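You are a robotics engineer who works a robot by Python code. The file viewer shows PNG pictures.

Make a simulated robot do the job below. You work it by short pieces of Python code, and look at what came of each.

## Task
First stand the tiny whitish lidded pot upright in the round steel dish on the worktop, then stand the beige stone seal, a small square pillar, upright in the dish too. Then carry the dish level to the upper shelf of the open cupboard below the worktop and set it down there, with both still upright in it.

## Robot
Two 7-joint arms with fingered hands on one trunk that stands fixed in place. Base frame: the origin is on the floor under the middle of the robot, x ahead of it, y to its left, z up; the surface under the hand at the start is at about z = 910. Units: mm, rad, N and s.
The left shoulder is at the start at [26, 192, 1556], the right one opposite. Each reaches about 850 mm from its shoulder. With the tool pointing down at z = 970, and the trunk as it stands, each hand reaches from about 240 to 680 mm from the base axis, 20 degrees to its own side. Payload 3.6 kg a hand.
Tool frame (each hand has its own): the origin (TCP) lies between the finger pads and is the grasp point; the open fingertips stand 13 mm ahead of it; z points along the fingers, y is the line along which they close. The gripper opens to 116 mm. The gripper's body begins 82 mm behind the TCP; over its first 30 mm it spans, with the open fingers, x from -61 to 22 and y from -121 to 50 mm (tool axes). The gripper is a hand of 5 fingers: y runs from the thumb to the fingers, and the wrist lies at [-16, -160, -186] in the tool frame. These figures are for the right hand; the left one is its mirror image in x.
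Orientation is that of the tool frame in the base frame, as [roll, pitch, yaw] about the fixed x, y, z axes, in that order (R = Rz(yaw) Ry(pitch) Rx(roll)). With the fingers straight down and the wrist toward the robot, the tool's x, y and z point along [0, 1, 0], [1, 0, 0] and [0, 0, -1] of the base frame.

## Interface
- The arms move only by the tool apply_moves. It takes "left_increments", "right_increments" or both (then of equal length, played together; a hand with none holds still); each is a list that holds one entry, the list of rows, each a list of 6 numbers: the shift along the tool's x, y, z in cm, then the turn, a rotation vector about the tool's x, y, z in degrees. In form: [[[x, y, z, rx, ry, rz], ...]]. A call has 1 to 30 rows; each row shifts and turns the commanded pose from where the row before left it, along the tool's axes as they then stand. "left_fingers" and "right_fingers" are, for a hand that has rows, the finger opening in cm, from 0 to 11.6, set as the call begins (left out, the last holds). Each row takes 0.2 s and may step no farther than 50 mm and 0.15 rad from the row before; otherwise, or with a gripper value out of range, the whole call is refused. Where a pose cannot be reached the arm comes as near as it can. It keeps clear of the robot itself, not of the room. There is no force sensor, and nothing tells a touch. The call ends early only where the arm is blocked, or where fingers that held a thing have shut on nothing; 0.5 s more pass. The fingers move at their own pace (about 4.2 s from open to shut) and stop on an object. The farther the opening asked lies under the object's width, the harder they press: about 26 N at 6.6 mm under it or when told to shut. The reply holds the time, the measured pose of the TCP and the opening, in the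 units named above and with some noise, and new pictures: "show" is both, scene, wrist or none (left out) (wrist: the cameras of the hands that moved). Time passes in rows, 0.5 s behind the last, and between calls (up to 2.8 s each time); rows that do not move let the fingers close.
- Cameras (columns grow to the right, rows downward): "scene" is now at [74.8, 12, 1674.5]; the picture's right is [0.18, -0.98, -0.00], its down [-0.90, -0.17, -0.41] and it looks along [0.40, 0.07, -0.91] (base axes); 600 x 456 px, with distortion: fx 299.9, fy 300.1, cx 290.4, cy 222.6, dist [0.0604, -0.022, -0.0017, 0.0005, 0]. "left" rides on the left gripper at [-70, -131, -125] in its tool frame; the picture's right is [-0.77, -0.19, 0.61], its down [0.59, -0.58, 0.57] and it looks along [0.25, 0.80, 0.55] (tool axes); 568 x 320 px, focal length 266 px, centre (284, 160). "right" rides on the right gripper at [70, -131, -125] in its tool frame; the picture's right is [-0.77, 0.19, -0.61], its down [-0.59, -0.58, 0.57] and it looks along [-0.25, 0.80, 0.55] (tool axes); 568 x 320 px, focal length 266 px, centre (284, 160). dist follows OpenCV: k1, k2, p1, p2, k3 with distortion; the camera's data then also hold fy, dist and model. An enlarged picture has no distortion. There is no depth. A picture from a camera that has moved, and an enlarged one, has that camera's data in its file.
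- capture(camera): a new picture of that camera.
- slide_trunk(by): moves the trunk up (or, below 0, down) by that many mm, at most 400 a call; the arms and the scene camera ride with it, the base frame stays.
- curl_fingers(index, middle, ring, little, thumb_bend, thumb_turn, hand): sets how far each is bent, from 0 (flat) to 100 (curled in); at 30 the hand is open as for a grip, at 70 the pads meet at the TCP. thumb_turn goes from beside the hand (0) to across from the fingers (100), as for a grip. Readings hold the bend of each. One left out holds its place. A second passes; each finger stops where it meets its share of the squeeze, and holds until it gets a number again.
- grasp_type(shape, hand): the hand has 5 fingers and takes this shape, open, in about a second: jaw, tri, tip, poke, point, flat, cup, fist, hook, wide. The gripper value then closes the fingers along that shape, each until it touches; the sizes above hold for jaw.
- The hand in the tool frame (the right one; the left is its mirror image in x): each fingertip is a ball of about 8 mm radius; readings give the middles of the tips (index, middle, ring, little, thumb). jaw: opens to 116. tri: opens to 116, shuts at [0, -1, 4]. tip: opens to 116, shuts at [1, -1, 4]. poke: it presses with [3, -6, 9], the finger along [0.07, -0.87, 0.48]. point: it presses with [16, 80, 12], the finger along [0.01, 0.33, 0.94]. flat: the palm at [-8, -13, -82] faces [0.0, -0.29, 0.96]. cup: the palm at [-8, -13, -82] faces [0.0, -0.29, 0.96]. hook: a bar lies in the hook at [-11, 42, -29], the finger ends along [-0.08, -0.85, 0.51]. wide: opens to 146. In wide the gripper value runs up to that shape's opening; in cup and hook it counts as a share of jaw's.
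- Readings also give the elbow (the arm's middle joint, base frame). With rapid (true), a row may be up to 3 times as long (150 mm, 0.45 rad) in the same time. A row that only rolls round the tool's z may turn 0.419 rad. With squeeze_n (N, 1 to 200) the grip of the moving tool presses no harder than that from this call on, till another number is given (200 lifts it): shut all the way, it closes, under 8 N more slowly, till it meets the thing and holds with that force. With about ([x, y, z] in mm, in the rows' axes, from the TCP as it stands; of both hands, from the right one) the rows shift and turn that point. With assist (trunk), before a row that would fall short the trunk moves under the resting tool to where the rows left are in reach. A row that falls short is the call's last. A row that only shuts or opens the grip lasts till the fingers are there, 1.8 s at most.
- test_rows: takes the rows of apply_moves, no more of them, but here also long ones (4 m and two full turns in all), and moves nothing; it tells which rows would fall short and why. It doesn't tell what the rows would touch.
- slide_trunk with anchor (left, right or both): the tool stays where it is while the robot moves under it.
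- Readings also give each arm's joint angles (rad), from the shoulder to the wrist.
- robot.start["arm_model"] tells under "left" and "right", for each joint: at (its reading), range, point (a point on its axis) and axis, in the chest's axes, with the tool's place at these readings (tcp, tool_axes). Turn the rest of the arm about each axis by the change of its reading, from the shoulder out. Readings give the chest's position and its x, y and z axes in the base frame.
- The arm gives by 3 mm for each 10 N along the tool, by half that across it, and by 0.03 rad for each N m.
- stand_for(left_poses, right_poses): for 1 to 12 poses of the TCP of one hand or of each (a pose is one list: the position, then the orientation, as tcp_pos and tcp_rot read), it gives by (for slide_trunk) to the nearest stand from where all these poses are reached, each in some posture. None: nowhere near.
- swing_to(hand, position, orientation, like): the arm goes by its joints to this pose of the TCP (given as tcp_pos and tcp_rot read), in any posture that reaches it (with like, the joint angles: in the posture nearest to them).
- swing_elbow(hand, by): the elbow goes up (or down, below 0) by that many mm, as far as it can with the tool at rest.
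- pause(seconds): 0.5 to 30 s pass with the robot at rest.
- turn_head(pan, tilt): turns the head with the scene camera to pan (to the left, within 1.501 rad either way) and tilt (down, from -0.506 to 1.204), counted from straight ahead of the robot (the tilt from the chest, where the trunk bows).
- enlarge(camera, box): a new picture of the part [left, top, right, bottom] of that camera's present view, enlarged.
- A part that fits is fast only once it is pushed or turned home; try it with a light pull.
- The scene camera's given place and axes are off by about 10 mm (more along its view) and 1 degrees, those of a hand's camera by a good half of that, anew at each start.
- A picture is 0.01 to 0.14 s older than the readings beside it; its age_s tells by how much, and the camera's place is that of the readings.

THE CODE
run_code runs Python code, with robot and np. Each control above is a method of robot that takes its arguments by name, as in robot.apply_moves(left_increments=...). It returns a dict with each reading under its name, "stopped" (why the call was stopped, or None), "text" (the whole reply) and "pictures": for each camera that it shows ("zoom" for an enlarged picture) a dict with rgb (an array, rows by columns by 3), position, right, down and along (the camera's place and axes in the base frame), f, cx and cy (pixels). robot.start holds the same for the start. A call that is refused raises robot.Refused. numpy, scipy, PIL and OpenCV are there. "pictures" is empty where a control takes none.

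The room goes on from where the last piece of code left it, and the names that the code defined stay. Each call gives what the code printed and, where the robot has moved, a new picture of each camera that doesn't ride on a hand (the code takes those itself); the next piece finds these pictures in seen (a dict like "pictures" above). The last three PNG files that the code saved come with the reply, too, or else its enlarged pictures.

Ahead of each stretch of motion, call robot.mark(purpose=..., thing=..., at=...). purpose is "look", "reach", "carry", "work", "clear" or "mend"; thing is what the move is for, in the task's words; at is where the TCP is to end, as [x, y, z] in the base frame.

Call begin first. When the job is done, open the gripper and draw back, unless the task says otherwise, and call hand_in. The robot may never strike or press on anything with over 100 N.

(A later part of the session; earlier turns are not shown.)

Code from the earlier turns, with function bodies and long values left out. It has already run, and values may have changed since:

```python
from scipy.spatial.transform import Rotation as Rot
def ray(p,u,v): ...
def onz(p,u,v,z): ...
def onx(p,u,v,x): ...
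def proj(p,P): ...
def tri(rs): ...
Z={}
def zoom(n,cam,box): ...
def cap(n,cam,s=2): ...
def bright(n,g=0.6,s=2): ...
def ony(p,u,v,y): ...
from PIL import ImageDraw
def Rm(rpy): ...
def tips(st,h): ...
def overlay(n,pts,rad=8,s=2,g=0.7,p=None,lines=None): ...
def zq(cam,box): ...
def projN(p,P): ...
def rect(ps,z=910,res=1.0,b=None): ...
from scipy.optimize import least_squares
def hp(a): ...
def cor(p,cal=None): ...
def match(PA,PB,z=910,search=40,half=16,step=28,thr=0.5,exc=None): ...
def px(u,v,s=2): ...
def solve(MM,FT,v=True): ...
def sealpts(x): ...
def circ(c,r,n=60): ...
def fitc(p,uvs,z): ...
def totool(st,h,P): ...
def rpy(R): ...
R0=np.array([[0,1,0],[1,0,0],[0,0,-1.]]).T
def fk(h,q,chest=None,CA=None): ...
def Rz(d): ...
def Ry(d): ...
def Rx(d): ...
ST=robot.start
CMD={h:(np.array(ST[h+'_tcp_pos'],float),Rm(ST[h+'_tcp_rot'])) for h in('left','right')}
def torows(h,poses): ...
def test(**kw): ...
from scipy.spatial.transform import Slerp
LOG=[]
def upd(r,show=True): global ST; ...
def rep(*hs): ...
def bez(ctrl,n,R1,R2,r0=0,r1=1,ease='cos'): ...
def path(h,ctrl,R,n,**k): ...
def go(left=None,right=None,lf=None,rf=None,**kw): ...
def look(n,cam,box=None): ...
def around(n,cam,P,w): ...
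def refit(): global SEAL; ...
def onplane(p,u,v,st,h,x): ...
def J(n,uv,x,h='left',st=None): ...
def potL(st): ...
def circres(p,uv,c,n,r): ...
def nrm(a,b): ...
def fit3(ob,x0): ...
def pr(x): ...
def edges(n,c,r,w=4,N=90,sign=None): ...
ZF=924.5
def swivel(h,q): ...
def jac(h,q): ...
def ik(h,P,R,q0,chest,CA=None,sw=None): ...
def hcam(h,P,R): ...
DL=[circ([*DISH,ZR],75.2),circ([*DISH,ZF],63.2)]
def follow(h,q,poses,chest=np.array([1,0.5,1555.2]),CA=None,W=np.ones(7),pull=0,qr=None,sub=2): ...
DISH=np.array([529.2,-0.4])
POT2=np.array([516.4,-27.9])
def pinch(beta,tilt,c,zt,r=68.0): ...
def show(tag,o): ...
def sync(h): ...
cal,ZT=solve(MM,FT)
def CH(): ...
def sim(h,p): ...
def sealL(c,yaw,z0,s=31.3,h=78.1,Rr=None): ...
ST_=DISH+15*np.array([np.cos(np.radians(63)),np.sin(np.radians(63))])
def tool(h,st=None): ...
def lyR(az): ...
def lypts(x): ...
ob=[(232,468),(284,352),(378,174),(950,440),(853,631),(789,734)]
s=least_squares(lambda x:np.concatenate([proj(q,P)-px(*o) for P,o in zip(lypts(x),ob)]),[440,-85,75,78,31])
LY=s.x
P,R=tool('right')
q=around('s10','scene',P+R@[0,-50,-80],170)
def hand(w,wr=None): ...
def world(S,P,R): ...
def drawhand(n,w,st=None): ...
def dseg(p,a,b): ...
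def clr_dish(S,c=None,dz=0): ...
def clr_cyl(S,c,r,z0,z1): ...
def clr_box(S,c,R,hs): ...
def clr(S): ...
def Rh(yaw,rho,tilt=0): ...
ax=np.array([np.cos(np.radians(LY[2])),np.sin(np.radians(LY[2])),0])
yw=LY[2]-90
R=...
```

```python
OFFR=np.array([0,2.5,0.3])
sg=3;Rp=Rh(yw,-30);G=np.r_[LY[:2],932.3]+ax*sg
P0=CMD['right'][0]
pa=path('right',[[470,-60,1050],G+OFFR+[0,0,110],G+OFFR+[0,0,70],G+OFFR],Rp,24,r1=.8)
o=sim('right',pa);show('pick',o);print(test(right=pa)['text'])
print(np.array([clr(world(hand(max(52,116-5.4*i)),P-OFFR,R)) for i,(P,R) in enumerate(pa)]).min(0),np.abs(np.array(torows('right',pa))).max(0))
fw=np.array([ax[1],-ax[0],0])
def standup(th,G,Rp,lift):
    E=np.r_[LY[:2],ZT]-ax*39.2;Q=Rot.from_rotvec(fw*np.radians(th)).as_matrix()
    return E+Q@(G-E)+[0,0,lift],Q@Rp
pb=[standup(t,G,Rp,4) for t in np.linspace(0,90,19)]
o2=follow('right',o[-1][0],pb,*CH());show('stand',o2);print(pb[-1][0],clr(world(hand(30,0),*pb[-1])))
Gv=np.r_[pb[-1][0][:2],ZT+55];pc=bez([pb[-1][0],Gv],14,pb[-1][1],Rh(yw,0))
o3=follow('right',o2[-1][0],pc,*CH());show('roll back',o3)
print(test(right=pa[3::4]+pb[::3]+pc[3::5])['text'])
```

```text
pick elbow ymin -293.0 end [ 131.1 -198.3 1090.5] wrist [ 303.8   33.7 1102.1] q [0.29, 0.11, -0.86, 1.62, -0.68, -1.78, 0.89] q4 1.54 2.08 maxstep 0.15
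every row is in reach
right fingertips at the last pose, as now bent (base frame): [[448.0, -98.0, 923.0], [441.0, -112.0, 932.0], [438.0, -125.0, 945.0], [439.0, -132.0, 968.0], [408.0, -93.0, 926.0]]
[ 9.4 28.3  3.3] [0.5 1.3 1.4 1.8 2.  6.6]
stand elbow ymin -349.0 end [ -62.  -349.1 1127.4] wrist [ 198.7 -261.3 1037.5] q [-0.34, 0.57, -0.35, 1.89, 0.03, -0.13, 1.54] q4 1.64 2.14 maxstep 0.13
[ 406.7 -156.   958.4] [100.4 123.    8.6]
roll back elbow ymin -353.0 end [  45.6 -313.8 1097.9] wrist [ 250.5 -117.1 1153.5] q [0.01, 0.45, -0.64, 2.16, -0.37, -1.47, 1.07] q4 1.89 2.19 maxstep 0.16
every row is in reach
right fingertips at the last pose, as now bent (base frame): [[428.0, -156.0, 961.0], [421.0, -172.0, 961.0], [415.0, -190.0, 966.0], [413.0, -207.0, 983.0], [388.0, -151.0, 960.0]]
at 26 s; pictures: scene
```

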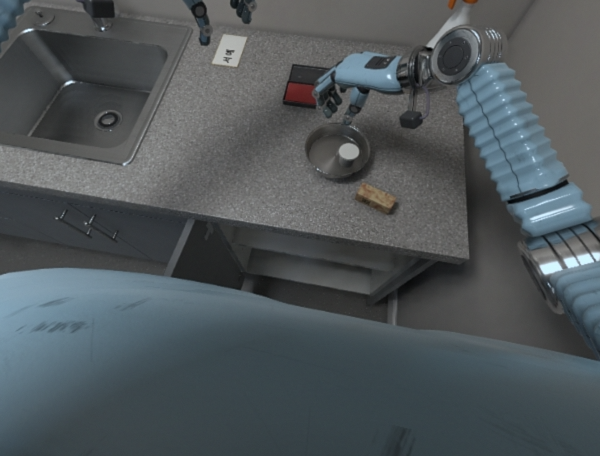

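```python
def standpath(P0,Rp,C0,C1,dyaw,ths,gap=5):
    out=[]
    for th in ths:
        u=th/90;Q=Rz(dyaw*u)@Rot.from_rotvec(fw*np.radians(th)).as_matrix();t=np.radians(th)
        c=np.r_[C0*(1-u)+np.array(C1)*u,ZT+39.2*np.sin(t)+15.5*np.cos(t)+gap*min(1,th/8)]
        out.append((c+Q@(P0-np.r_[C0,ZT+15.5]),Q@Rp))
    return out
for C1,dy in (((420,-95),0),((415,-70),0),((405,-50),0),((415,-70),15),((400,-30),10)):
    pb=standpath(G,Rp,LY[:2],C1,dy,np.linspace(0,90,19))
    o2=follow('right',o[-1][0],pb,*CH());show('stand %s %s'%(C1,dy),o2);print(np.array([clr(world(hand(30,0),*a)) for a in pb]).min(0))
    Gv=np.r_[pb[-1][0][:2],ZT+58];pc=bez([pb[-1][0],Gv],14,pb[-1][1],Rh(yw+dy,5))
    o3=follow('right',o2[-1][0],pc,*CH());show('  roll back',o3);print(np.array([clr(world(hand(56),*a)) for a in pc]).min(0))
    T=np.r_[ST_,1030];pd_=bez([Gv,Gv+[0,0,110],T],18,pc[-1][1],Rh(63,5));show('  carry',follow('right',o3[-1][0],pd_,*CH()))
q=look('s11','scene',[440,150,600,350]);E=np.array(ST['right_elbow']);overlay('s11',[E],rad=50,p=q)
```

```text
stand (420, -95) 0 elbow ymin -315.0 end [ -51.  -309.8 1104.4] wrist [ 210.5 -204.7 1038.5] q [-0.3, 0.43, -0.41, 1.89, -0.13, -0.23, 1.58] q4 1.63 2.12 maxstep 0.12
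[ 9.9 30.1  3.3]
  roll back elbow ymin -315.0 end [  56.5 -272.7 1084.8] wrist [ 256.8  -75.7 1154.4] q [0.04, 0.32, -0.68, 2.1, -0.44, -1.46, 1.1] q4 1.9 2.14 maxstep 0.14
[43.3 63.6 10.2]
  carry elbow ymin -365.0 end [ 263.  -321.2 1217.8] wrist [ 492.1 -144.4 1214.2] q [0.78, 0.61, -0.78, 1.44, 1.38, -0.87, -0.47] q4 1.44 2.26 maxstep 0.16
stand (415, -70) 0 elbow ymin -303.0 end [ -54.2 -292.6 1098.6] wrist [ 205.5 -179.7 1038.5] q [-0.3, 0.37, -0.44, 1.9, -0.23, -0.26, 1.63] q4 1.63 2.11 maxstep 0.12
[ 9.9 30.1  3.3]
  roll back elbow ymin -300.0 end [  56.9 -251.3 1079.9] wrist [ 251.8  -50.7 1154.4] q [0.05, 0.25, -0.72, 2.08, -0.5, -1.48, 1.1] q4 1.91 2.13 maxstep 0.14
[28.3 48.3 10.2]
  carry elbow ymin -354.0 end [ 261.1 -318.7 1213.5] wrist [ 492.1 -144.4 1214.2] q [0.76, 0.59, -0.76, 1.44, 1.36, -0.89, -0.48] q4 1.44 2.25 maxstep 0.16
stand (405, -50) 0 elbow ymin -296.0 end [ -61.7 -279.3 1096.3] wrist [ 195.5 -159.7 1038.5] q [-0.32, 0.33, -0.47, 1.92, -0.33, -0.27, 1.68] q4 1.63 2.12 maxstep 0.13
[ 9.9 30.1  3.3]
  roll back elbow ymin -290.0 end [  51.4 -234.4 1076.6] wrist [ 241.8  -30.7 1154.4] q [0.03, 0.2, -0.76, 2.07, -0.56, -1.5, 1.1] q4 1.92 2.13 maxstep 0.14
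[24.  45.3 10.2]
  carry elbow ymin -347.0 end [ 259.3 -316.2 1209.5] wrist [ 492.1 -144.4 1214.2] q [0.75, 0.58, -0.73, 1.43, 1.34, -0.91, -0.48] q4 1.43 2.26 maxstep 0.16
stand (415, -70) 15 elbow ymin -374.0 end [   7.3 -373.8 1130.9] wrist [ 241.  -230.2 1038.5] q [-0.12, 0.67, -0.59, 1.83, 0.3, -0.11, 1.35] q4 1.63 2.12 maxstep 0.13
[ 9.9 30.1  3.3]
  roll back elbow ymin -373.0 end [  69.  -310.6 1099.2] wrist [ 252.3  -93.6 1154.4] q [0.08, 0.45, -0.73, 2.14, -0.26, -1.32, 1.02] q4 1.84 2.15 maxstep 0.14
[22.  40.4 10.2]
  carry elbow ymin -380.0 end [ 269.6 -328.5 1232.7] wrist [ 492.1 -144.4 1214.2] q [0.82, 0.65, -0.88, 1.44, 1.44, -0.8, -0.45] q4 1.44 2.24 maxstep 0.16
stand (400, -30) 10 elbow ymin -319.0 end [ -29.3 -319.2 1103.9] wrist [ 212.7 -174.4 1038.5] q [-0.22, 0.47, -0.55, 1.89, -0.05, -0.22, 1.51] q4 1.63 2.12 maxstep 0.12
[ 9.9 30.1  3.3]
  roll back elbow ymin -319.0 end [  61.  -258.2 1081.8] wrist [ 235.9  -39.3 1154.4] q [0.06, 0.28, -0.8, 2.1, -0.45, -1.43, 1.05] q4 1.9 2.14 maxstep 0.14
[17.4 42.4 10.2]
  carry elbow ymin -354.0 end [ 263.8 -322.2 1219.5] wrist [ 492.1 -144.4 1214.2] q [0.78, 0.61, -0.79, 1.44, 1.39, -0.86, -0.47] q4 1.44 2.25 maxstep 0.16
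at 26 s; pictures: s11.png
```

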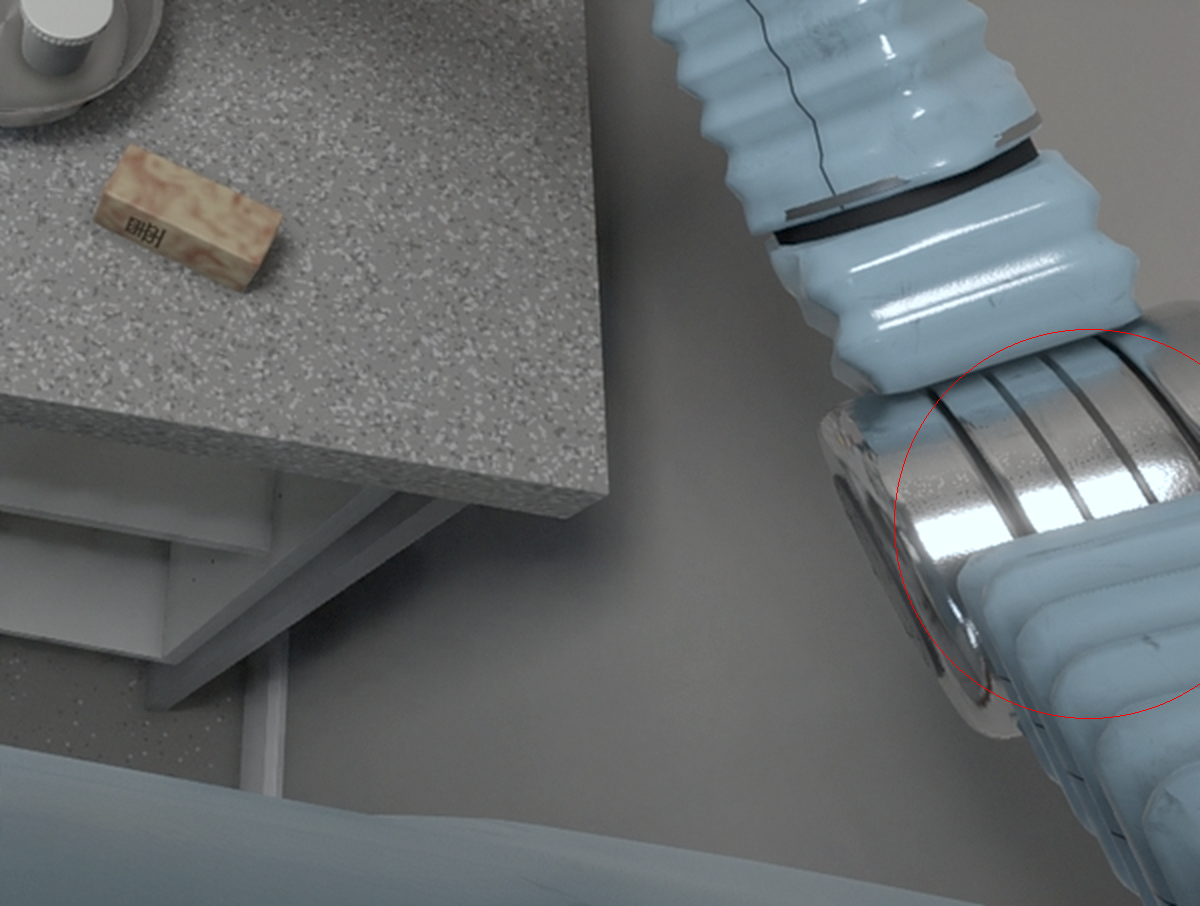

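```python
robot.mark(purpose='mend',thing='beige stone seal',at=[float(v) for v in G])
upd(robot.grasp_type(shape='tri',hand='right'));rep('right')
Gc=G+OFFR+[0,0,1.5]
pa=path('right',[[470,-60,1050],Gc+[0,0,110],Gc+[0,0,70],Gc],Rp,22,r1=.8)
t=test(right=pa);print(t['text']);assert 'every row' in t['text']
tp=np.array(ST['right_fingertips']);print(tp)
if tp[2,1]<60 or True:
    print(np.array([clr(world(hand(max(50,116-5.4*i),116),P-OFFR,R)) for i,(P,R) in enumerate(pa)]).min(0))
go(right=pa,rf=50)
Lly=sealL(np.r_[LY[:2],0][:2]-ax[:2]*39.2,0,ZT+15.5,Rr=lyR(LY[2]))
q=look('r12','right',[130,130,400,320]);overlay('r12',tips(ST,'right'),p=q,lines=Lly)
q=around('s12','scene',G+[0,0,20],110);overlay('s12',tips(ST,'right'),p=q,lines=Lly)
q=look('l12','left',[440,60,568,200]);overlay('l12',tips(ST,'right'),p=q,lines=Lly)
print(tips(ST,'right'))
```

```text
right t 26.5 pos [536.6, 10.0, 1047.0] err [ 0.6 -3.   1. ] [-0.2 -0.   0. ] w 105.3 elbow [235.3, -285.5, 1169.4] 
  q [0.628, 0.419, -0.45, 1.536, 1.063, -1.14, -0.522] bend [31.0, 31.0, 92.0, 93.0, 37.0, 98.0] 
  tips [[9.6, 64.1, 4.5], [-8.5, 64.9, 5.1], [-26.0, -24.3, -45.9], [-37.7, -28.4, -55.0], [0.0, -64.5, 3.3]]
chest [3.3, 0.2, 1385.9] [0.9999, 0.0, -0.011]
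every row is in reach
right fingertips at the last pose, as now bent (base frame): [[491.0, -113.0, 925.0], [487.0, -128.0, 934.0], [404.0, -87.0, 987.0], [400.0, -90.0, 1001.0], [364.0, -76.0, 930.0]]
[[  9.6  64.1   4.5]
 [ -8.5  64.9   5.1]
 [-26.  -24.3 -45.9]
 [-37.7 -28.4 -55. ]
 [  0.  -64.5   3.3]]
[10.4 28.5  4.8]
right t 31.5 pos [428.5, -97.1, 934.0] err [ 0.7 -2.2 -0.1] [0.  0.1 0.1] w 50.9 elbow [129.3, -200.7, 1092.9] 
  q [0.284, 0.105, -0.846, 1.632, -0.693, -1.77, 0.873] bend [53.0, 53.0, 95.0, 96.0, 52.0, 100.0] 
  tips [[8.3, 33.0, 5.4], [-9.2, 32.4, 3.8], [-24.9, -26.3, -50.7], [-36.7, -28.9, -60.4], [-0.1, -33.8, 5.1]]
chest [3.2, 0.4, 1386.4] [0.9999, 0.0, -0.0109]
{"right joints allow a turn about the tool's z of": [0.524, -2.443]}
[[ 461.1 -104.   925.1]
 [ 455.7 -117.3  935.2]
 [ 405.1  -84.7  990.4]
 [ 400.9  -88.9 1004.7]
 [ 395.8  -88.2  929.7]]
at 32 s; pictures: scene, r12.png, s12.png, l12.png
```

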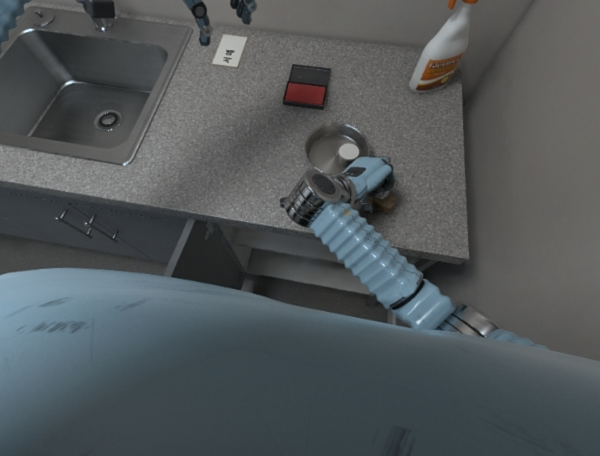

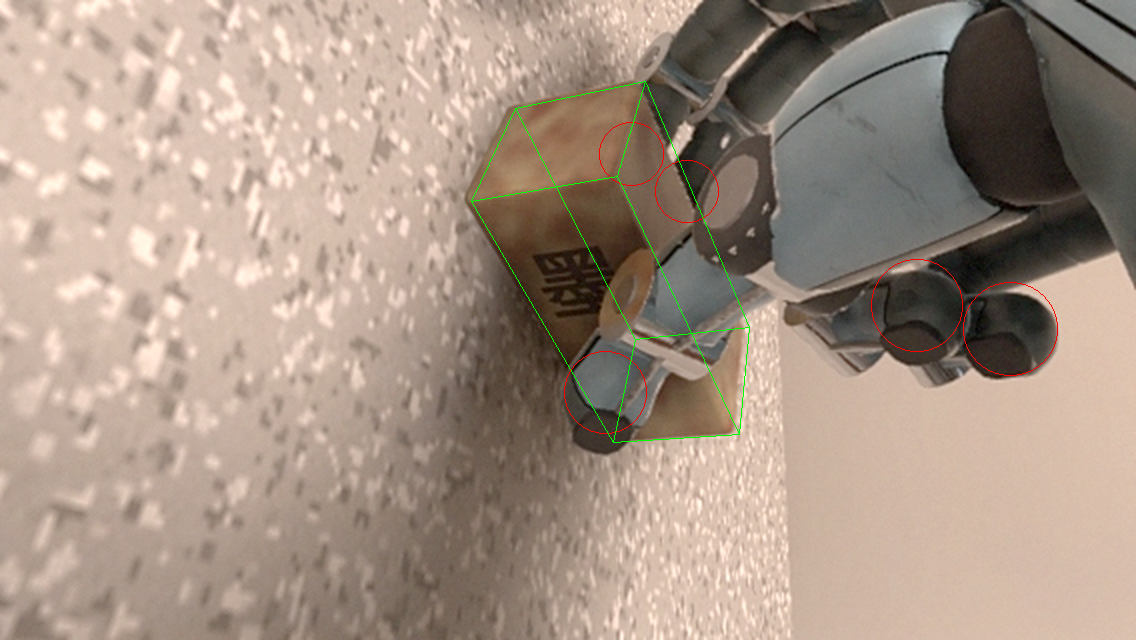

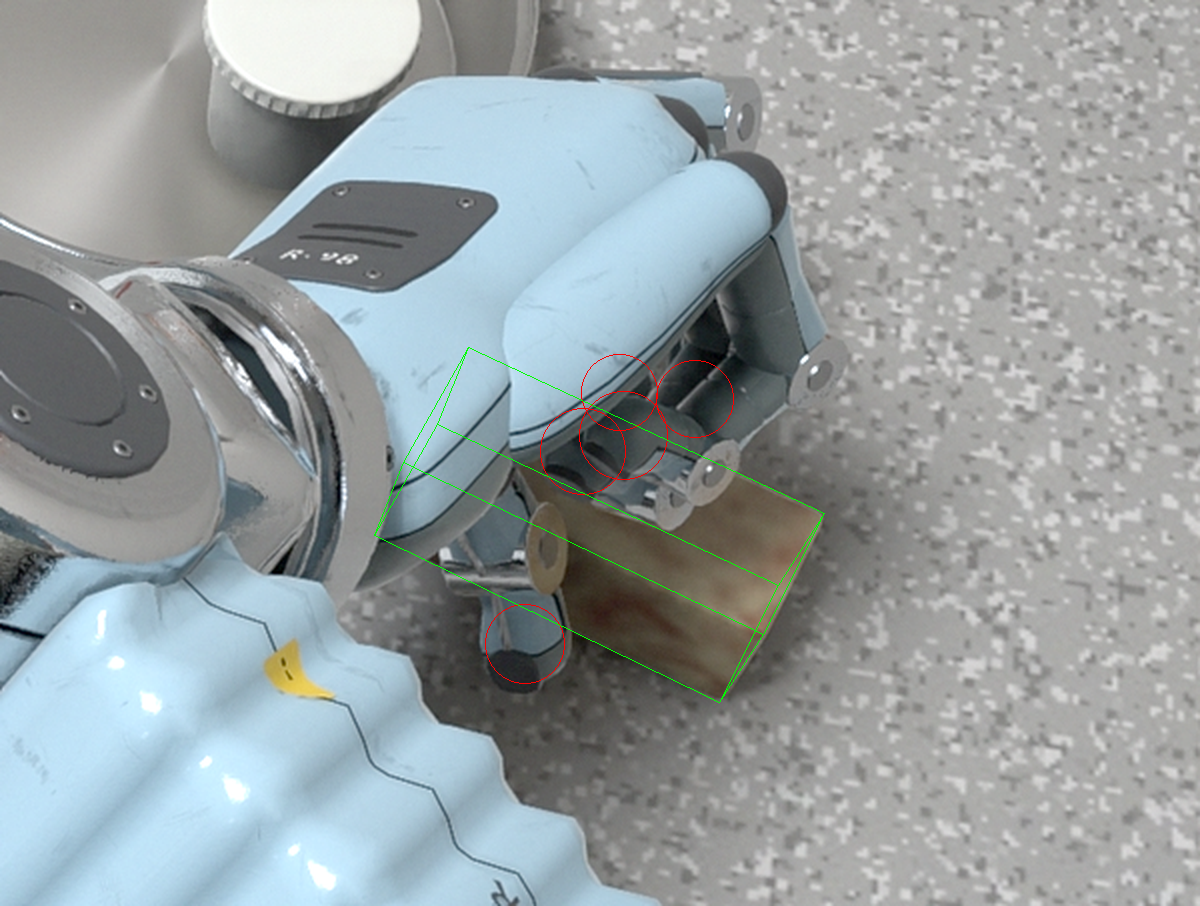

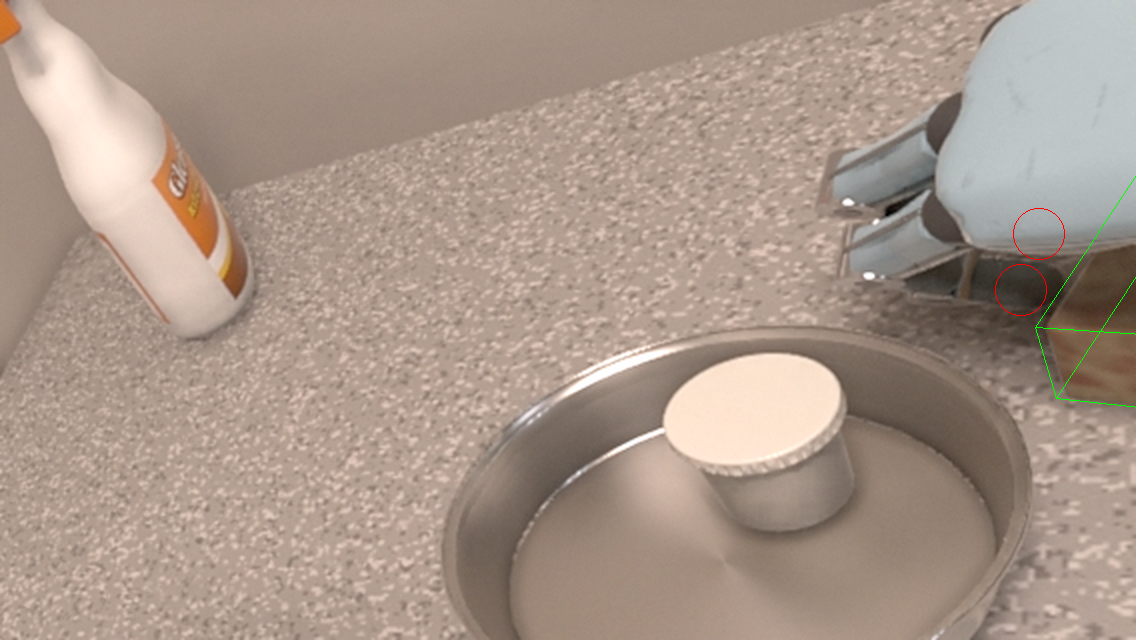

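```python
P=CMD['right'][0]+[-0.8,0.2,-2.3]
go(right=path('right',[P],None,2)+[(P,Rp)]*6,rf=0,squeeze_n=200)
q=look('r13','right',[190,130,370,280]);overlay('r13',tips(ST,'right'),p=q,lines=Lly)
q=around('s13','scene',G+[0,0,5],70);overlay('s13',tips(ST,'right'),p=q,lines=Lly)
print(tips(ST,'right'));print(ST['text'][:300]);STG=LOG[-1]
```

```text
right t 33.6 pos [428.4, -96.3, 931.2] err [ 1.4 -1.6 -0.6] [ 0.1 -0.2  0. ] w 24.6 elbow [126.2, -199.4, 1089.9] 
  q [0.281, 0.105, -0.848, 1.627, -0.696, -1.763, 0.88] bend [60.0, 61.0, 100.0, 100.0, 58.0, 100.0] 
  tips [[9.3, 21.7, 5.6], [-10.6, 20.6, 6.2], [-24.9, -29.4, -62.0], [-38.1, -28.1, -71.2], [0.0, -23.0, 3.7]]
chest [3.1, 0.4, 1386.5] [0.9999, 0.0, -0.0107]
{"right joints allow a turn about the tool's z of": [0.524, -2.443]}
[[ 450.6  -98.7  921.8]
 [ 443.6 -114.8  931.1]
 [ 403.7  -77.6  997.3]
 [ 402.6  -84.5 1011.9]
 [ 406.1  -90.3  927.9]]
t: 33.6
left_tcp_pos: [552.8, 224.8, 1190.5]
left_tcp_rot: [3.001, 0.0, 0.782]
left_grip_width: 61.7
left_shape: jaw
left_bend: [49.0, 49.0, 50.0, 49.0, 48.0, 100.0]
left_fingertips: [[-8.7, 36.5, 5.2], [9.7, 38.8, 5.1], [26.9, 38.0, 0.2], [43.4, 41.1, -16.6], [0.6, -39.1, 5.1]]
left_joint angles: [
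at 34 s; pictures: scene, r13.png, s13.png
```

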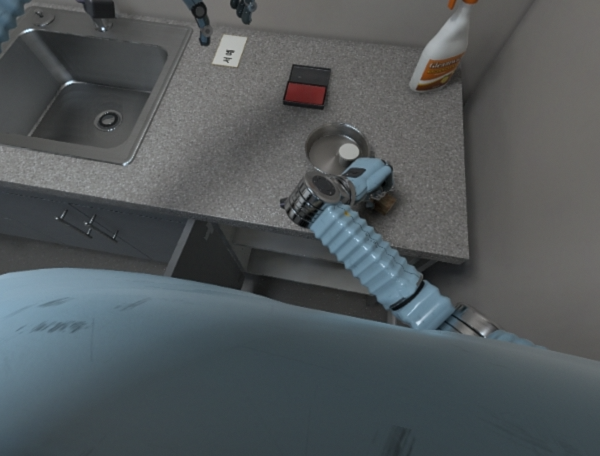

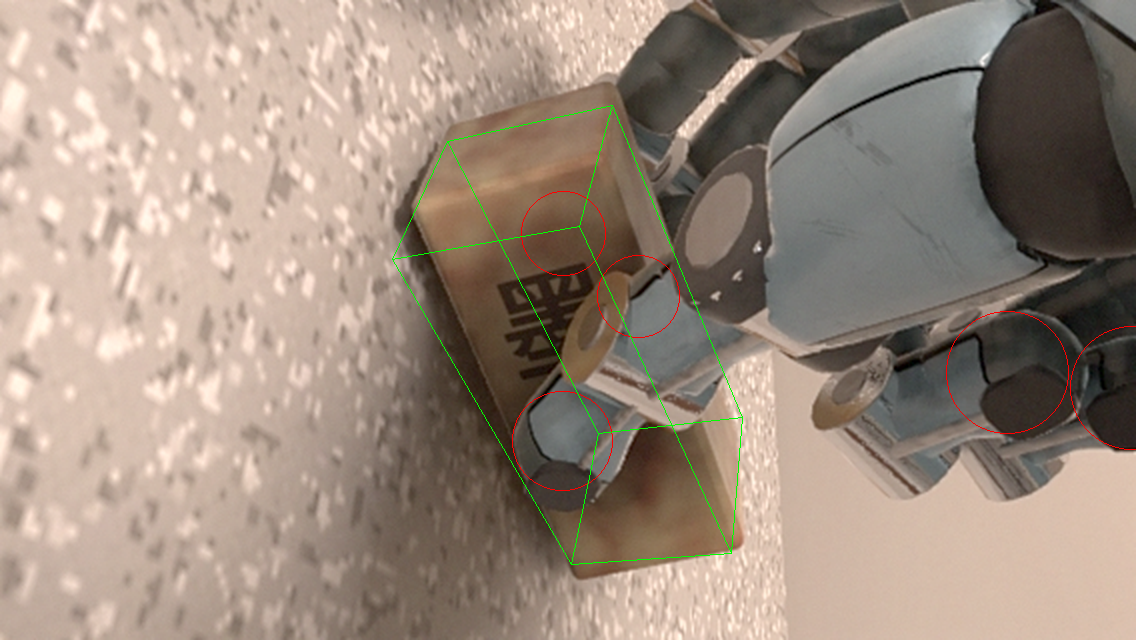

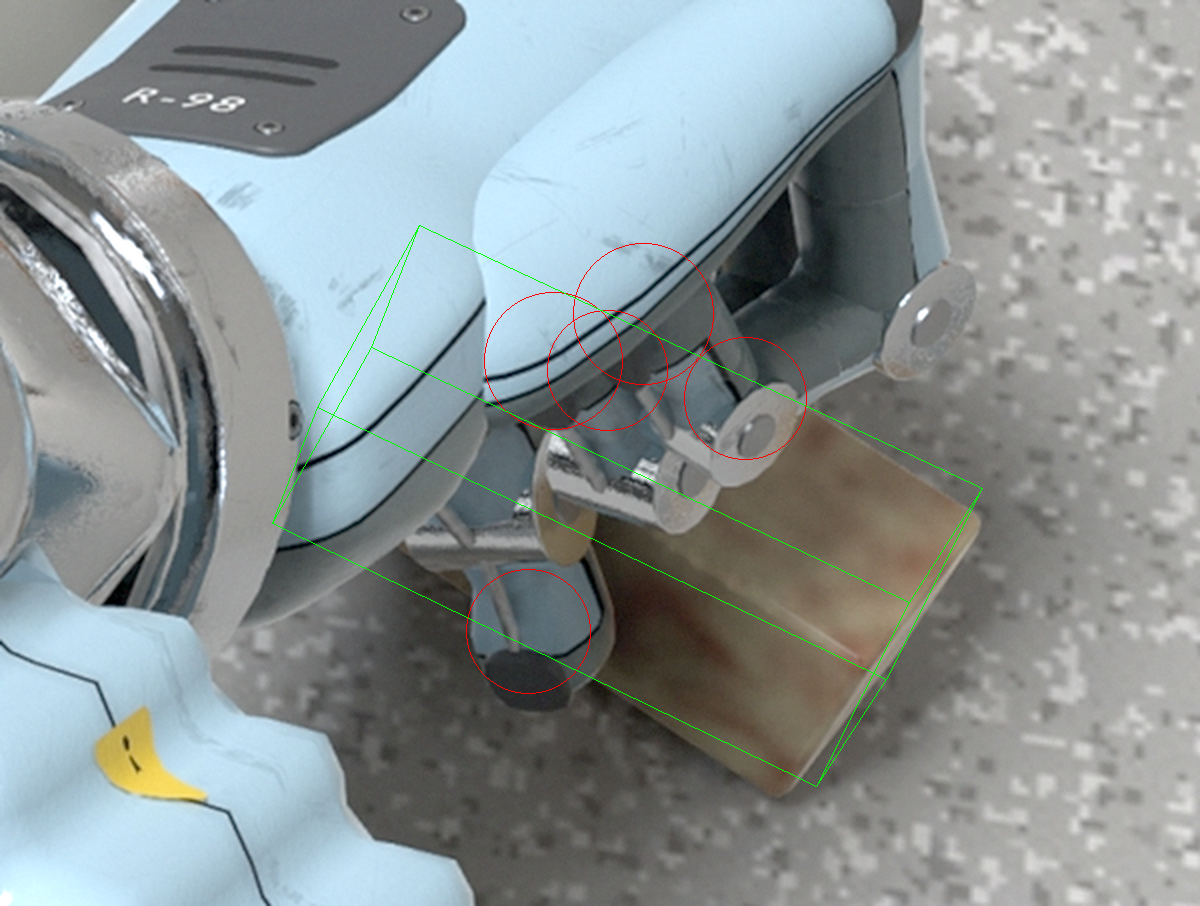

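```python
HS=np.array([15.55,15.55,39.2])
def boxL(c,R):
    f=lambda a,b,z:c+R@(HS*[a,b,z]);k=[(-1,1),(-1,-1),(1,-1),(1,1),(-1,1)]
    return [[f(*a,-1) for a in k],[f(*a,1) for a in k]]+[[f(*a,-1),f(*a,1)] for a in k[:4]]
def fitbox(ob,c0,R0_):
    ob=[(cor(Z[n]),np.array(k),px(*uv)) for n,k,uv in ob]
    def f(x):
        R=Rot.from_rotvec(x[3:]).as_matrix()@R0_;r=[]
        for p,k,uv in ob:
            P=x[:3]+R@(HS*k);r+=list((proj(p,P)-uv)/p['f']*((P-p['position'])@p['along']))
        return r
    s=least_squares(f,np.r_[c0,0,0,0]);R=Rot.from_rotvec(s.x[3:]).as_matrix()@R0_;print('res',np.round(s.fun,1))
    return s.x[:3],R
Rl=lyR(LY[2]);print(Rl)
c,Rs=fitbox([('r13',(-1,1,1),(412,211)),('r13',(1,1,1),(450,126)),('r13',(1,-1,1),(613,79)),('r13',(-1,-1,1),(603,168)),('r13',(-1,1,-1),(577,582)),('r13',(-1,-1,-1),(745,547)),
 ('s13',(-1,1,-1),(780,801)),('s13',(-1,-1,-1),(866,671)),('s13',(1,-1,-1),(985,519))],np.r_[LY[:2],ZT+15.5],Rl)
P,R=tool('right');print(c,'rot world',np.degrees(Rot.from_matrix(Rs@Rl.T).as_rotvec()),'in tool',R.T@np.degrees(Rot.from_matrix(Rs@Rl.T).as_rotvec()))
print('corner z',[round((c+Rs@(HS*[a,1,b]))[2],1) for a in(-1,1) for b in(-1,1)])
SH=(R.T@(c-P),R.T@Rs);print(SH[0])
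print('tIP',onplane(cor(Z['r13']),*px(592,323),ST,'right',11),'tIP other side',onplane(cor(Z['s13']),*px(565,510),ST,'right',-11))
print('before: tIP',onplane(cor(Z['r12']),*px(623,291),Z['r12']['st'],'right',11),onplane(cor(Z['s12']),*px(547,548),Z['r12']['st'],'right',-11))
```

```text
[[ 0.9  0.   0.3]
 [-0.3  0.   0.9]
 [ 0.  -1.   0. ]]
res [ 0.3  0.4  0.4  1.1  0.3  1.3 -0.1 -0.7 -0.3 -0.4 -0.6  0.2 -0.4 -0.4
 -0.3 -0.7 -0.3 -0.6]
[ 428.7 -100.2  928.6] rot world [ 3.4  8.  -9.1] in tool [12.   0.5  3.6]
corner z [np.float64(915.7), np.float64(915.4), np.float64(911.0), np.float64(910.7)]
[-1.8  1.6  4.1]
tIP [ 11.  -17.7 -15.8] tIP other side [-11.  -20.8 -20.7]
before: tIP [ 11.  -25.5 -11.8] [-11.  -29.4 -22.5]
at 34 s; pictures: none, as the robot has not moved
```

```python
def handfor(c,Rs_):R=Rs_@SH[1].T;return c-R@SH[0],R
off=CMD['right'][0]-P
C1=np.array([410,-65.]);Rs1=Rz(-28)
sl=Slerp([0,1],Rot.from_matrix([Rs,Rs1]));pb=[];n=22
for i in range(1,n+1):
    u=(1-np.cos(np.pi*max(0,i-1)/(n-1)))/2;Q=sl(u).as_matrix();h=np.abs(Q[2])@HS
    cc=np.r_[c[:2]*(1-u)+C1*u,ZT+h-1.5+6*min(1,i/3)]
    a,b=handfor(cc,Q);pb.append((a+off,b))
o=sim('right',pb);show('stand',o);print(np.abs(np.array(torows('right',pb))).max(0),pb[-1][0],pb[-1][1])
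print(np.array([clr(world(hand(30,0),a-off,b)) for a,b in pb]).min(0))
t=test(right=pb);print(t['text']);assert 'every row' in t['text'] and min(a[1][3][1] for a in o)>-322
robot.mark(purpose='mend',thing='beige stone seal',at=[float(v) for v in pb[-1][0]])
go(right=pb)
P,R=tool('right');L=boxL(P+R@SH[0],R@SH[1])
q=look('r14','right',[190,130,370,280]);overlay('r14',tips(ST,'right'),p=q,lines=L)
q=around('s14','scene',P,90);overlay('s14',[],p=q,lines=L)
```

```text
stand elbow ymin -279.0 end [ -55.7 -264.9 1091.4] wrist [ 166.9  -98.1 1011.4] q [-0.3, 0.3, -0.69, 1.82, -1.41, -0.64, 2.66] q4 1.63 2.04 maxstep 0.15
[0.2 0.2 0.3 1.1 6.6 1.2] [405.2 -64.2 959.8] [[ 0.2  0.8  0.6]
 [ 0.5 -0.6  0.6]
 [ 0.9  0.2 -0.5]]
[ 9.5 29.   4.2]
every row is in reach
right fingertips at the last pose, as now bent (base frame): [[428.0, -70.0, 967.0], [424.0, -79.0, 951.0], [342.0, -100.0, 963.0], [335.0, -113.0, 957.0], [390.0, -49.0, 953.0]]
right t 38.2 pos [405.0, -64.6, 958.2] err [-0.2 -0.4 -1.6] [-0.1  0.   0.1] w 23.7 elbow [-54.5, -267.9, 1090.2] 
  q [-0.291, 0.312, -0.696, 1.819, -1.408, -0.649, 2.665] bend [60.0, 61.0, 100.0, 100.0, 58.0, 100.0] 
  tips [[9.9, 20.8, 5.8], [-9.1, 21.1, 6.6], [-26.3, -24.8, -64.9], [-38.3, -27.0, -71.8], [0.0, -23.0, 3.7]]
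chest [3.9, 0.2, 1385.0] [0.9999, 0.0, -0.0111]
{"right joints allow a turn about the tool's z of": [0.698, -0.524]}
at 38 s; pictures: scene, r14.png, s14.png
```

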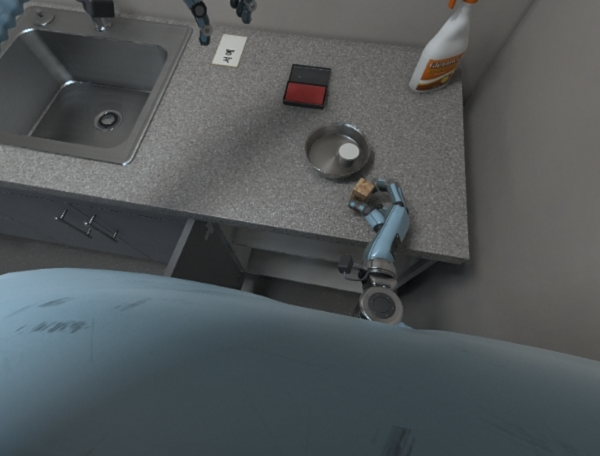

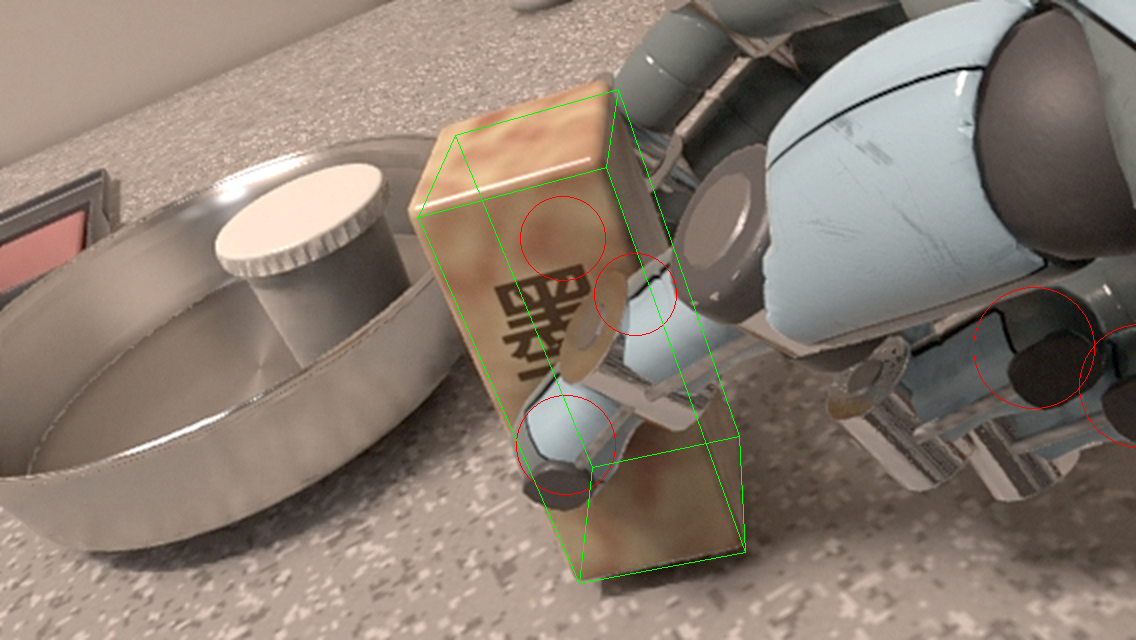

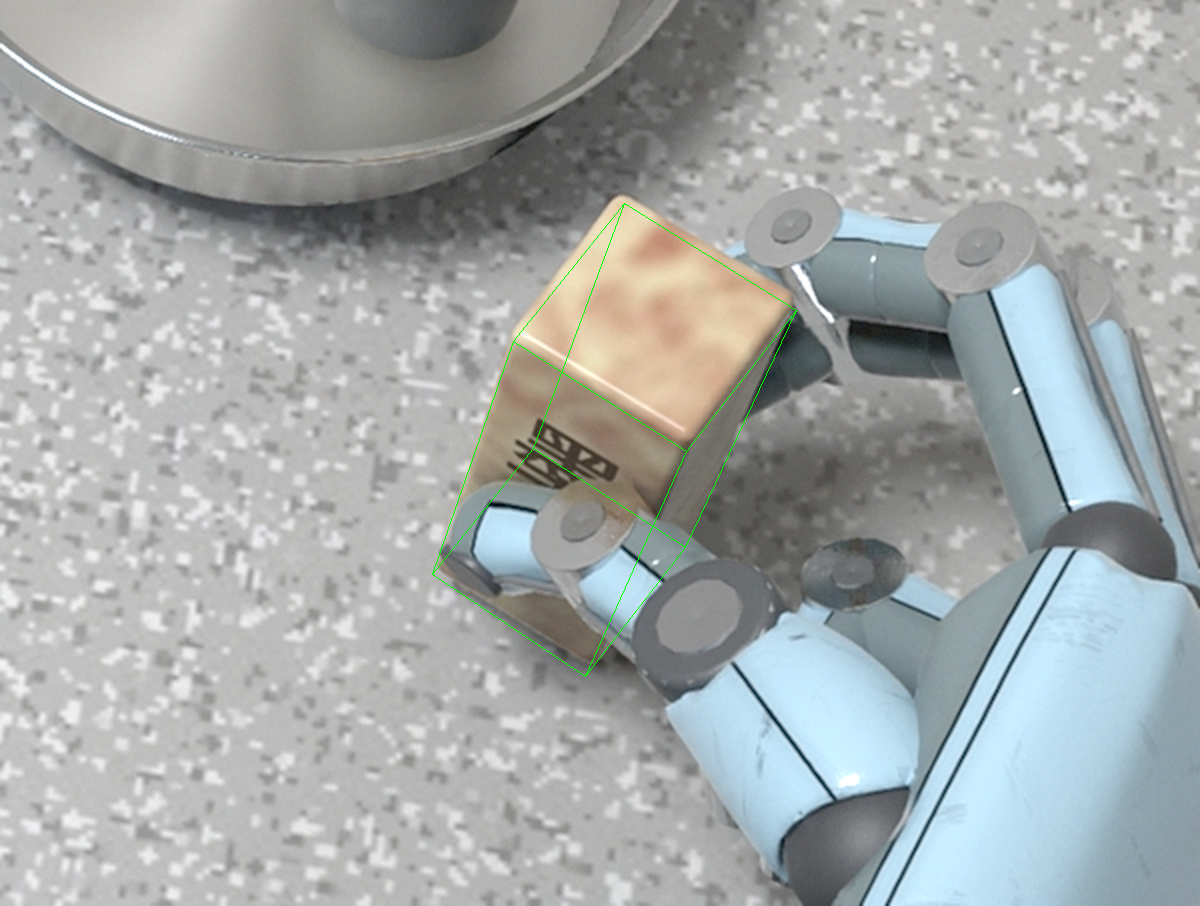

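```python
for n,uv,x,nm in [('s14',(853,572),-17,'ring DIP'),('r14',(868,378),-17,'ring DIP'),('s13',(688,486),-36,'ring DIP'),('s13',(756,434),-51,'little DIP'),('s13',(931,321),-54,'little PIP'),('s12',(672,503),-36,'ring DIP 50'),('s12',(711,472),-51,'little DIP 50'),('s12',(818,373),-54,'little PIP 50'),
   ('s14',(791,227),19,'iDIP'),('s14',(980,247),21,'iPIP'),('s14',(583,521),11,'tIP'),('s14',(699,616),16,'tMCP'),('s14',(1110,560),10,'iMCP'),('s14',(468,570),0,'tnail')]:
    print(nm,onplane(cor(Z[n]),*px(*uv),Z[n]['st'],'right',x))
c,Rs=fitbox([('r14',(-1,1,1),(408,209)),('r14',(1,1,1),(445,127)),('r14',(1,-1,1),(612,79)),('r14',(-1,-1,1),(602,163)),('r14',(-1,1,-1),(578,581)),('r14',(-1,-1,-1),(745,546)),
 ('s14',(-1,1,1),(510,335)),('s14',(1,1,1),(620,191)),('s14',(1,-1,1),(797,298)),('s14',(-1,-1,1),(688,444))],P+R@SH[0],R@SH[1])
print(c,Rot.from_matrix(Rs).as_euler('xyz',degrees=True),c[2]-39.2-ZT)
q=look('r14b','right',[90,150,270,290]);overlay('r14b',[],p=q,g=.5,lines=[circ([*DISH,ZT],r) for r in (30,45)])
```

```text
ring DIP [-17.   10.3 -37.1]
ring DIP [-17.  -24.9 -44.5]
ring DIP [-36.  -28.7 -40.5]
little DIP [-51.  -33.4 -58.7]
little PIP [-54.    0.5 -40. ]
ring DIP 50 [-36.  -21.5 -32.1]
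little DIP 50 [-51.  -27.8 -51.5]
little PIP 50 [-54.    8.3 -38.3]
iDIP [19.  40.5 -8.2]
iPIP [ 21.   49.3 -39.8]
tIP [ 11.  -16.8 -15.1]
tMCP [ 16.  -23.4 -48.8]
iMCP [ 10.   17.8 -89. ]
tnail [  0.  -29.    4.1]
res [ 0.5  0.2  0.4  0.4 -0.3  0.4 -0.3 -1.  -0.3 -0.4 -0.2 -0.4  0.2 -0.
  0.1  0.8 -0.4  0.3 -0.2 -0.3]
[408.4 -63.4 956.6] [ -0.5   0.2 -27. ] 5.203377650776929
at 38 s; pictures: r14b.png
```

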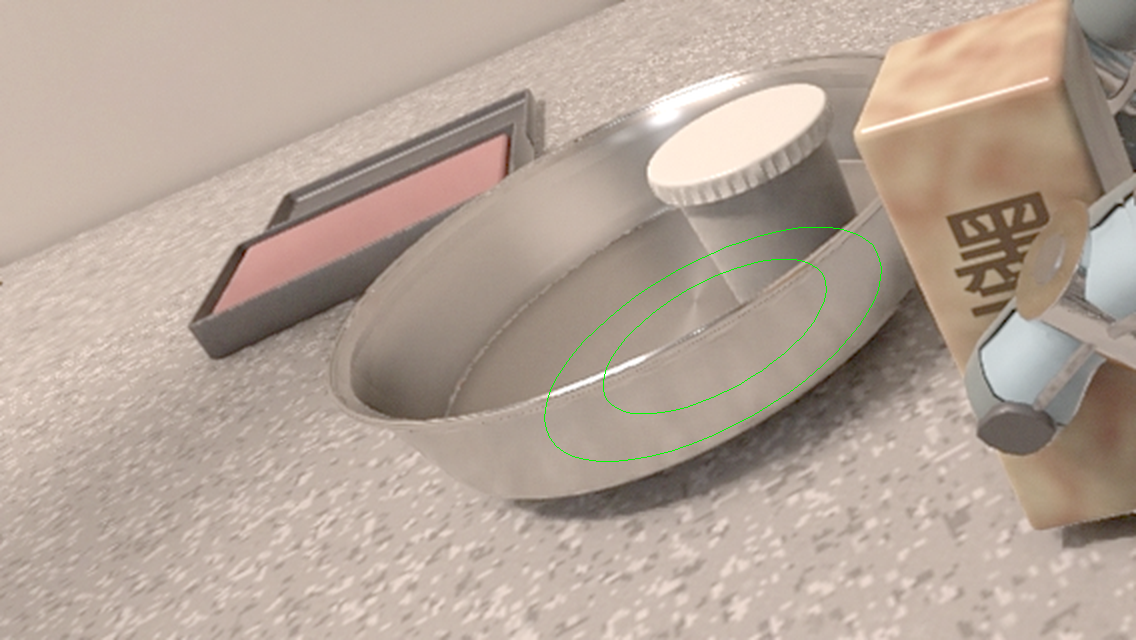

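```python
def handtri(w):
    S=hand(w);n=16;S=np.delete(S,np.s_[2*n:4*n],0);X=[]
    for ch in ([(-30,20,-84),(-29,10,-35),(-27,-22,-33),(-25,-26,-52)],[(-49,12,-86),(-45,6,-39),(-42,-27,-48),(-37,-29,-62)]):
        for a,b in zip(ch[:-1],ch[1:]):
            for t in np.linspace(0,1,4):X.append([*(np.array(a)*(1-t)+np.array(b)*t),10.5])
    return np.vstack([S,X])
Pc,Rc=CMD['right'];off=Pc-P;off=np.array([0,0.8,1.2])
Pd=Pc+[0,0,-5.0];cs=np.r_[c[:2],ZT+39.2];ys=-27
def Rg(yaw,rho,t=-12):return Rz(yaw)@Rx(rho)@Ry(t)@R0
print(np.degrees(Rot.from_matrix(Rg(ys,60)@Rc.T).as_rotvec()))
for rho in (20,28):
    Rv=Rg(ys,rho);Gv=np.r_[c[:2],ZT+54]-Rv@[0,1.3,2]
    pc=bez([Pd,Gv+off],11,Rc,Rv)
    print('clear seal',[round(clr_box(world(handtri(54),a-off,b),cs,Rz(ys),HS),1) for a,b in pc],Gv)
    o=sim('right',[(Pd,Rc)]+pc);show('roll',o)
    T=Gv+np.r_[ST_-c[:2],ZF-ZT]
    pd_=bez([Gv,Gv+[0,0,110],T+[-30,10,110],T+[0,0,70],T],20,Rv,Rv);o2=follow('right',o[-1][0],pd_,*CH());show('carry',o2)
    print(clr(world(handtri(54),T,Rv)))
    for beta in (63,45):
        Pg,Rg_=pinch(beta,9,DISH,936)
        pe=bez([T,T+[0,0,80],Pg+[0,0,150],Pg],22,Rv,Rg_,r0=.15,r1=.8);o3=follow('right',o2[-1][0],pe,*CH());show('pinch',o3)
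    print(test(right=pc[4::3]+pd_[3::4]+pe[3::3])['text'])
```

```text
[ 2.1  2.4 -0.6]
clear seal [np.float64(9.1), np.float64(9.1), np.float64(9.2), np.float64(9.4), np.float64(9.5), np.float64(9.6), np.float64(9.8), np.float64(9.9), np.float64(10.0), np.float64(10.0), np.float64(10.0)] [406.6 -63.2 967.8]
roll elbow ymin -267.0 end [ -12.  -225.  1075.3] wrist [ 202.5  -32.7 1103.4] q [-0.16, 0.17, -0.76, 2.01, -0.92, -1.19, 1.5] q4 1.8 2.01 maxstep 0.18
carry elbow ymin -226.0 end [ 112.4 -145.8 1087.2] wrist [ 330.1   42.9 1114.5] q [0.23, -0.08, -0.64, 1.55, -0.86, -1.18, 1.5] q4 1.55 2.13 maxstep 0.08
[26.7 21.5 48. ]
pinch elbow ymin -269.0 end [ 286.8 -228.9 1203.9] wrist [ 515.9  -62.1 1145.1] q [0.87, 0.32, -0.89, 1.02, 1.2, -0.82, -0.55] q4 1.02 1.82 maxstep 0.22
pinch elbow ymin -243.0 end [ 266.2 -225.7 1178.9] wrist [ 497.5  -55.  1145.1] q [0.76, 0.27, -0.75, 1.13, 0.77, -0.85, -0.11] q4 1.13 1.78 maxstep 0.17
every row is in reach
right fingertips at the last pose, as now bent (base frame): [[585.0, 67.0, 926.0], [598.0, 54.0, 926.0], [586.0, 18.0, 1003.0], [593.0, 8.0, 1011.0], [561.0, 30.0, 935.0]]
clear seal [np.float64(9.1), np.float64(9.1), np.float64(9.2), np.float64(9.4), np.float64(9.5), np.float64(9.6), np.float64(9.8), np.float64(9.9), np.float64(10.0), np.float64(10.0), np.float64(10.0)] [406.5 -63.3 967.7]
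roll elbow ymin -267.0 end [ -23.6 -239.  1078.6] wrist [ 194.2  -48.9 1092.8] q [-0.2, 0.22, -0.75, 2.02, -0.92, -1.08, 1.66] q4 1.8 2.02 maxstep 0.15
carry elbow ymin -240.0 end [ 102.5 -161.  1082.7] wrist [ 321.8   26.6 1103.9] q [0.19, -0.03, -0.65, 1.59, -0.85, -1.1, 1.63] q4 1.59 2.15 maxstep 0.08
[26.5 19.4 48.5]
pinch elbow ymin -288.0 end [ 299.  -237.2 1223.1] wrist [ 515.9  -62.1 1145.1] q [0.94, 0.37, -1.06, 1.02, 1.33, -0.72, -0.5] q4 1.02 1.83 maxstep 0.23
pinch elbow ymin -261.0 end [ 277.6 -236.8 1194.1] wrist [ 497.5  -55.  1145.1] q [0.82, 0.33, -0.89, 1.13, 0.85, -0.79, -0.03] q4 1.13 1.81 maxstep 0.18
every row is in reach
right fingertips at the last pose, as now bent (base frame): [[585.0, 67.0, 926.0], [598.0, 54.0, 926.0], [586.0, 18.0, 1003.0], [593.0, 9.0, 1011.0], [561.0, 30.0, 935.0]]
at 38 s; pictures: scene
```

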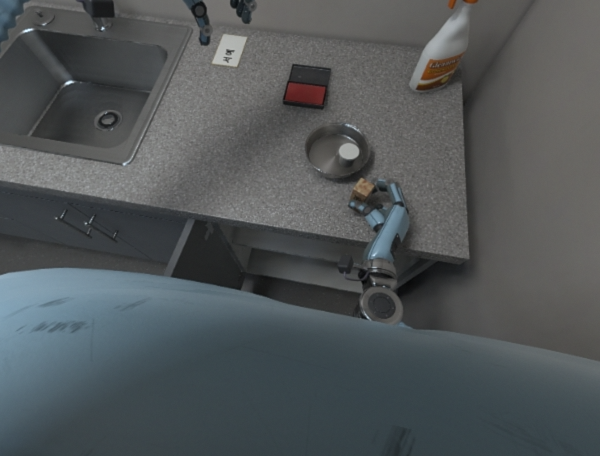

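```python
Rv=Rg(ys,24);Gv=np.r_[c[:2],ZT+54]-Rv@[0,1.3,2]
robot.mark(purpose='mend',thing='beige stone seal',at=[float(v) for v in Gv])
go(right=path('right',[Pd],None,3))
pc=[(Pd,Rc)]*4+bez([Pd,Gv+off],10,Rc,Rv)
go(right=pc,rf=54)
L=boxL(cs,Rz(ys))
q=look('r15','right',[170,130,370,290]);overlay('r15',tips(ST,'right'),p=q,lines=L)
q=around('s15','scene',cs,90);overlay('s15',tips(ST,'right'),p=q,lines=L)
print((tips(ST,'right')-cs)@Rz(ys))
```

```text
right t 39.1 pos [404.8, -64.2, 953.4] err [-0.4 -0.  -1.4] [-0.1  0.   0.1] w 23.6 elbow [-52.1, -266.1, 1093.1] 
  q [-0.288, 0.311, -0.7, 1.798, -1.428, -0.651, 2.69] bend [60.0, 61.0, 100.0, 100.0, 58.0, 100.0] 
  tips [[9.9, 20.8, 5.8], [-9.1, 21.1, 6.6], [-26.3, -24.8, -64.9], [-38.3, -27.0, -71.8], [1.0, -23.2, 4.5]]
chest [3.8, 0.2, 1385.0] [0.9999, 0.0, -0.011]
{"right joints allow a turn about the tool's z of": [0.873, -0.349]}
right t 43.0 pos [406.5, -65.0, 967.9] err [-0.1 -2.5 -1.1] [ 0.1 -0.3 -0. ] w 54.8 elbow [-16.3, -237.3, 1076.9] 
  q [-0.178, 0.204, -0.759, 2.014, -0.922, -1.136, 1.59] bend [51.0, 51.0, 95.0, 96.0, 51.0, 100.0] 
  tips [[9.4, 35.5, 3.8], [-10.0, 35.3, 3.8], [-25.2, -26.8, -52.1], [-36.9, -29.7, -59.9], [-0.1, -36.4, 4.4]]
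chest [3.7, 0.0, 1385.0] [0.9999, 0.0, -0.0109]
{"right joints allow a turn about the tool's z of": [0.349, -6.283]}
[[ 34.5   4.8  23.8]
 [ 34.4 -12.9  15.8]
 [-38.1 -43.9  47.4]
 [-42.6 -57.4  49. ]
 [-35.6   2.5   5.5]]
at 43 s; pictures: scene, r15.png, s15.png
```

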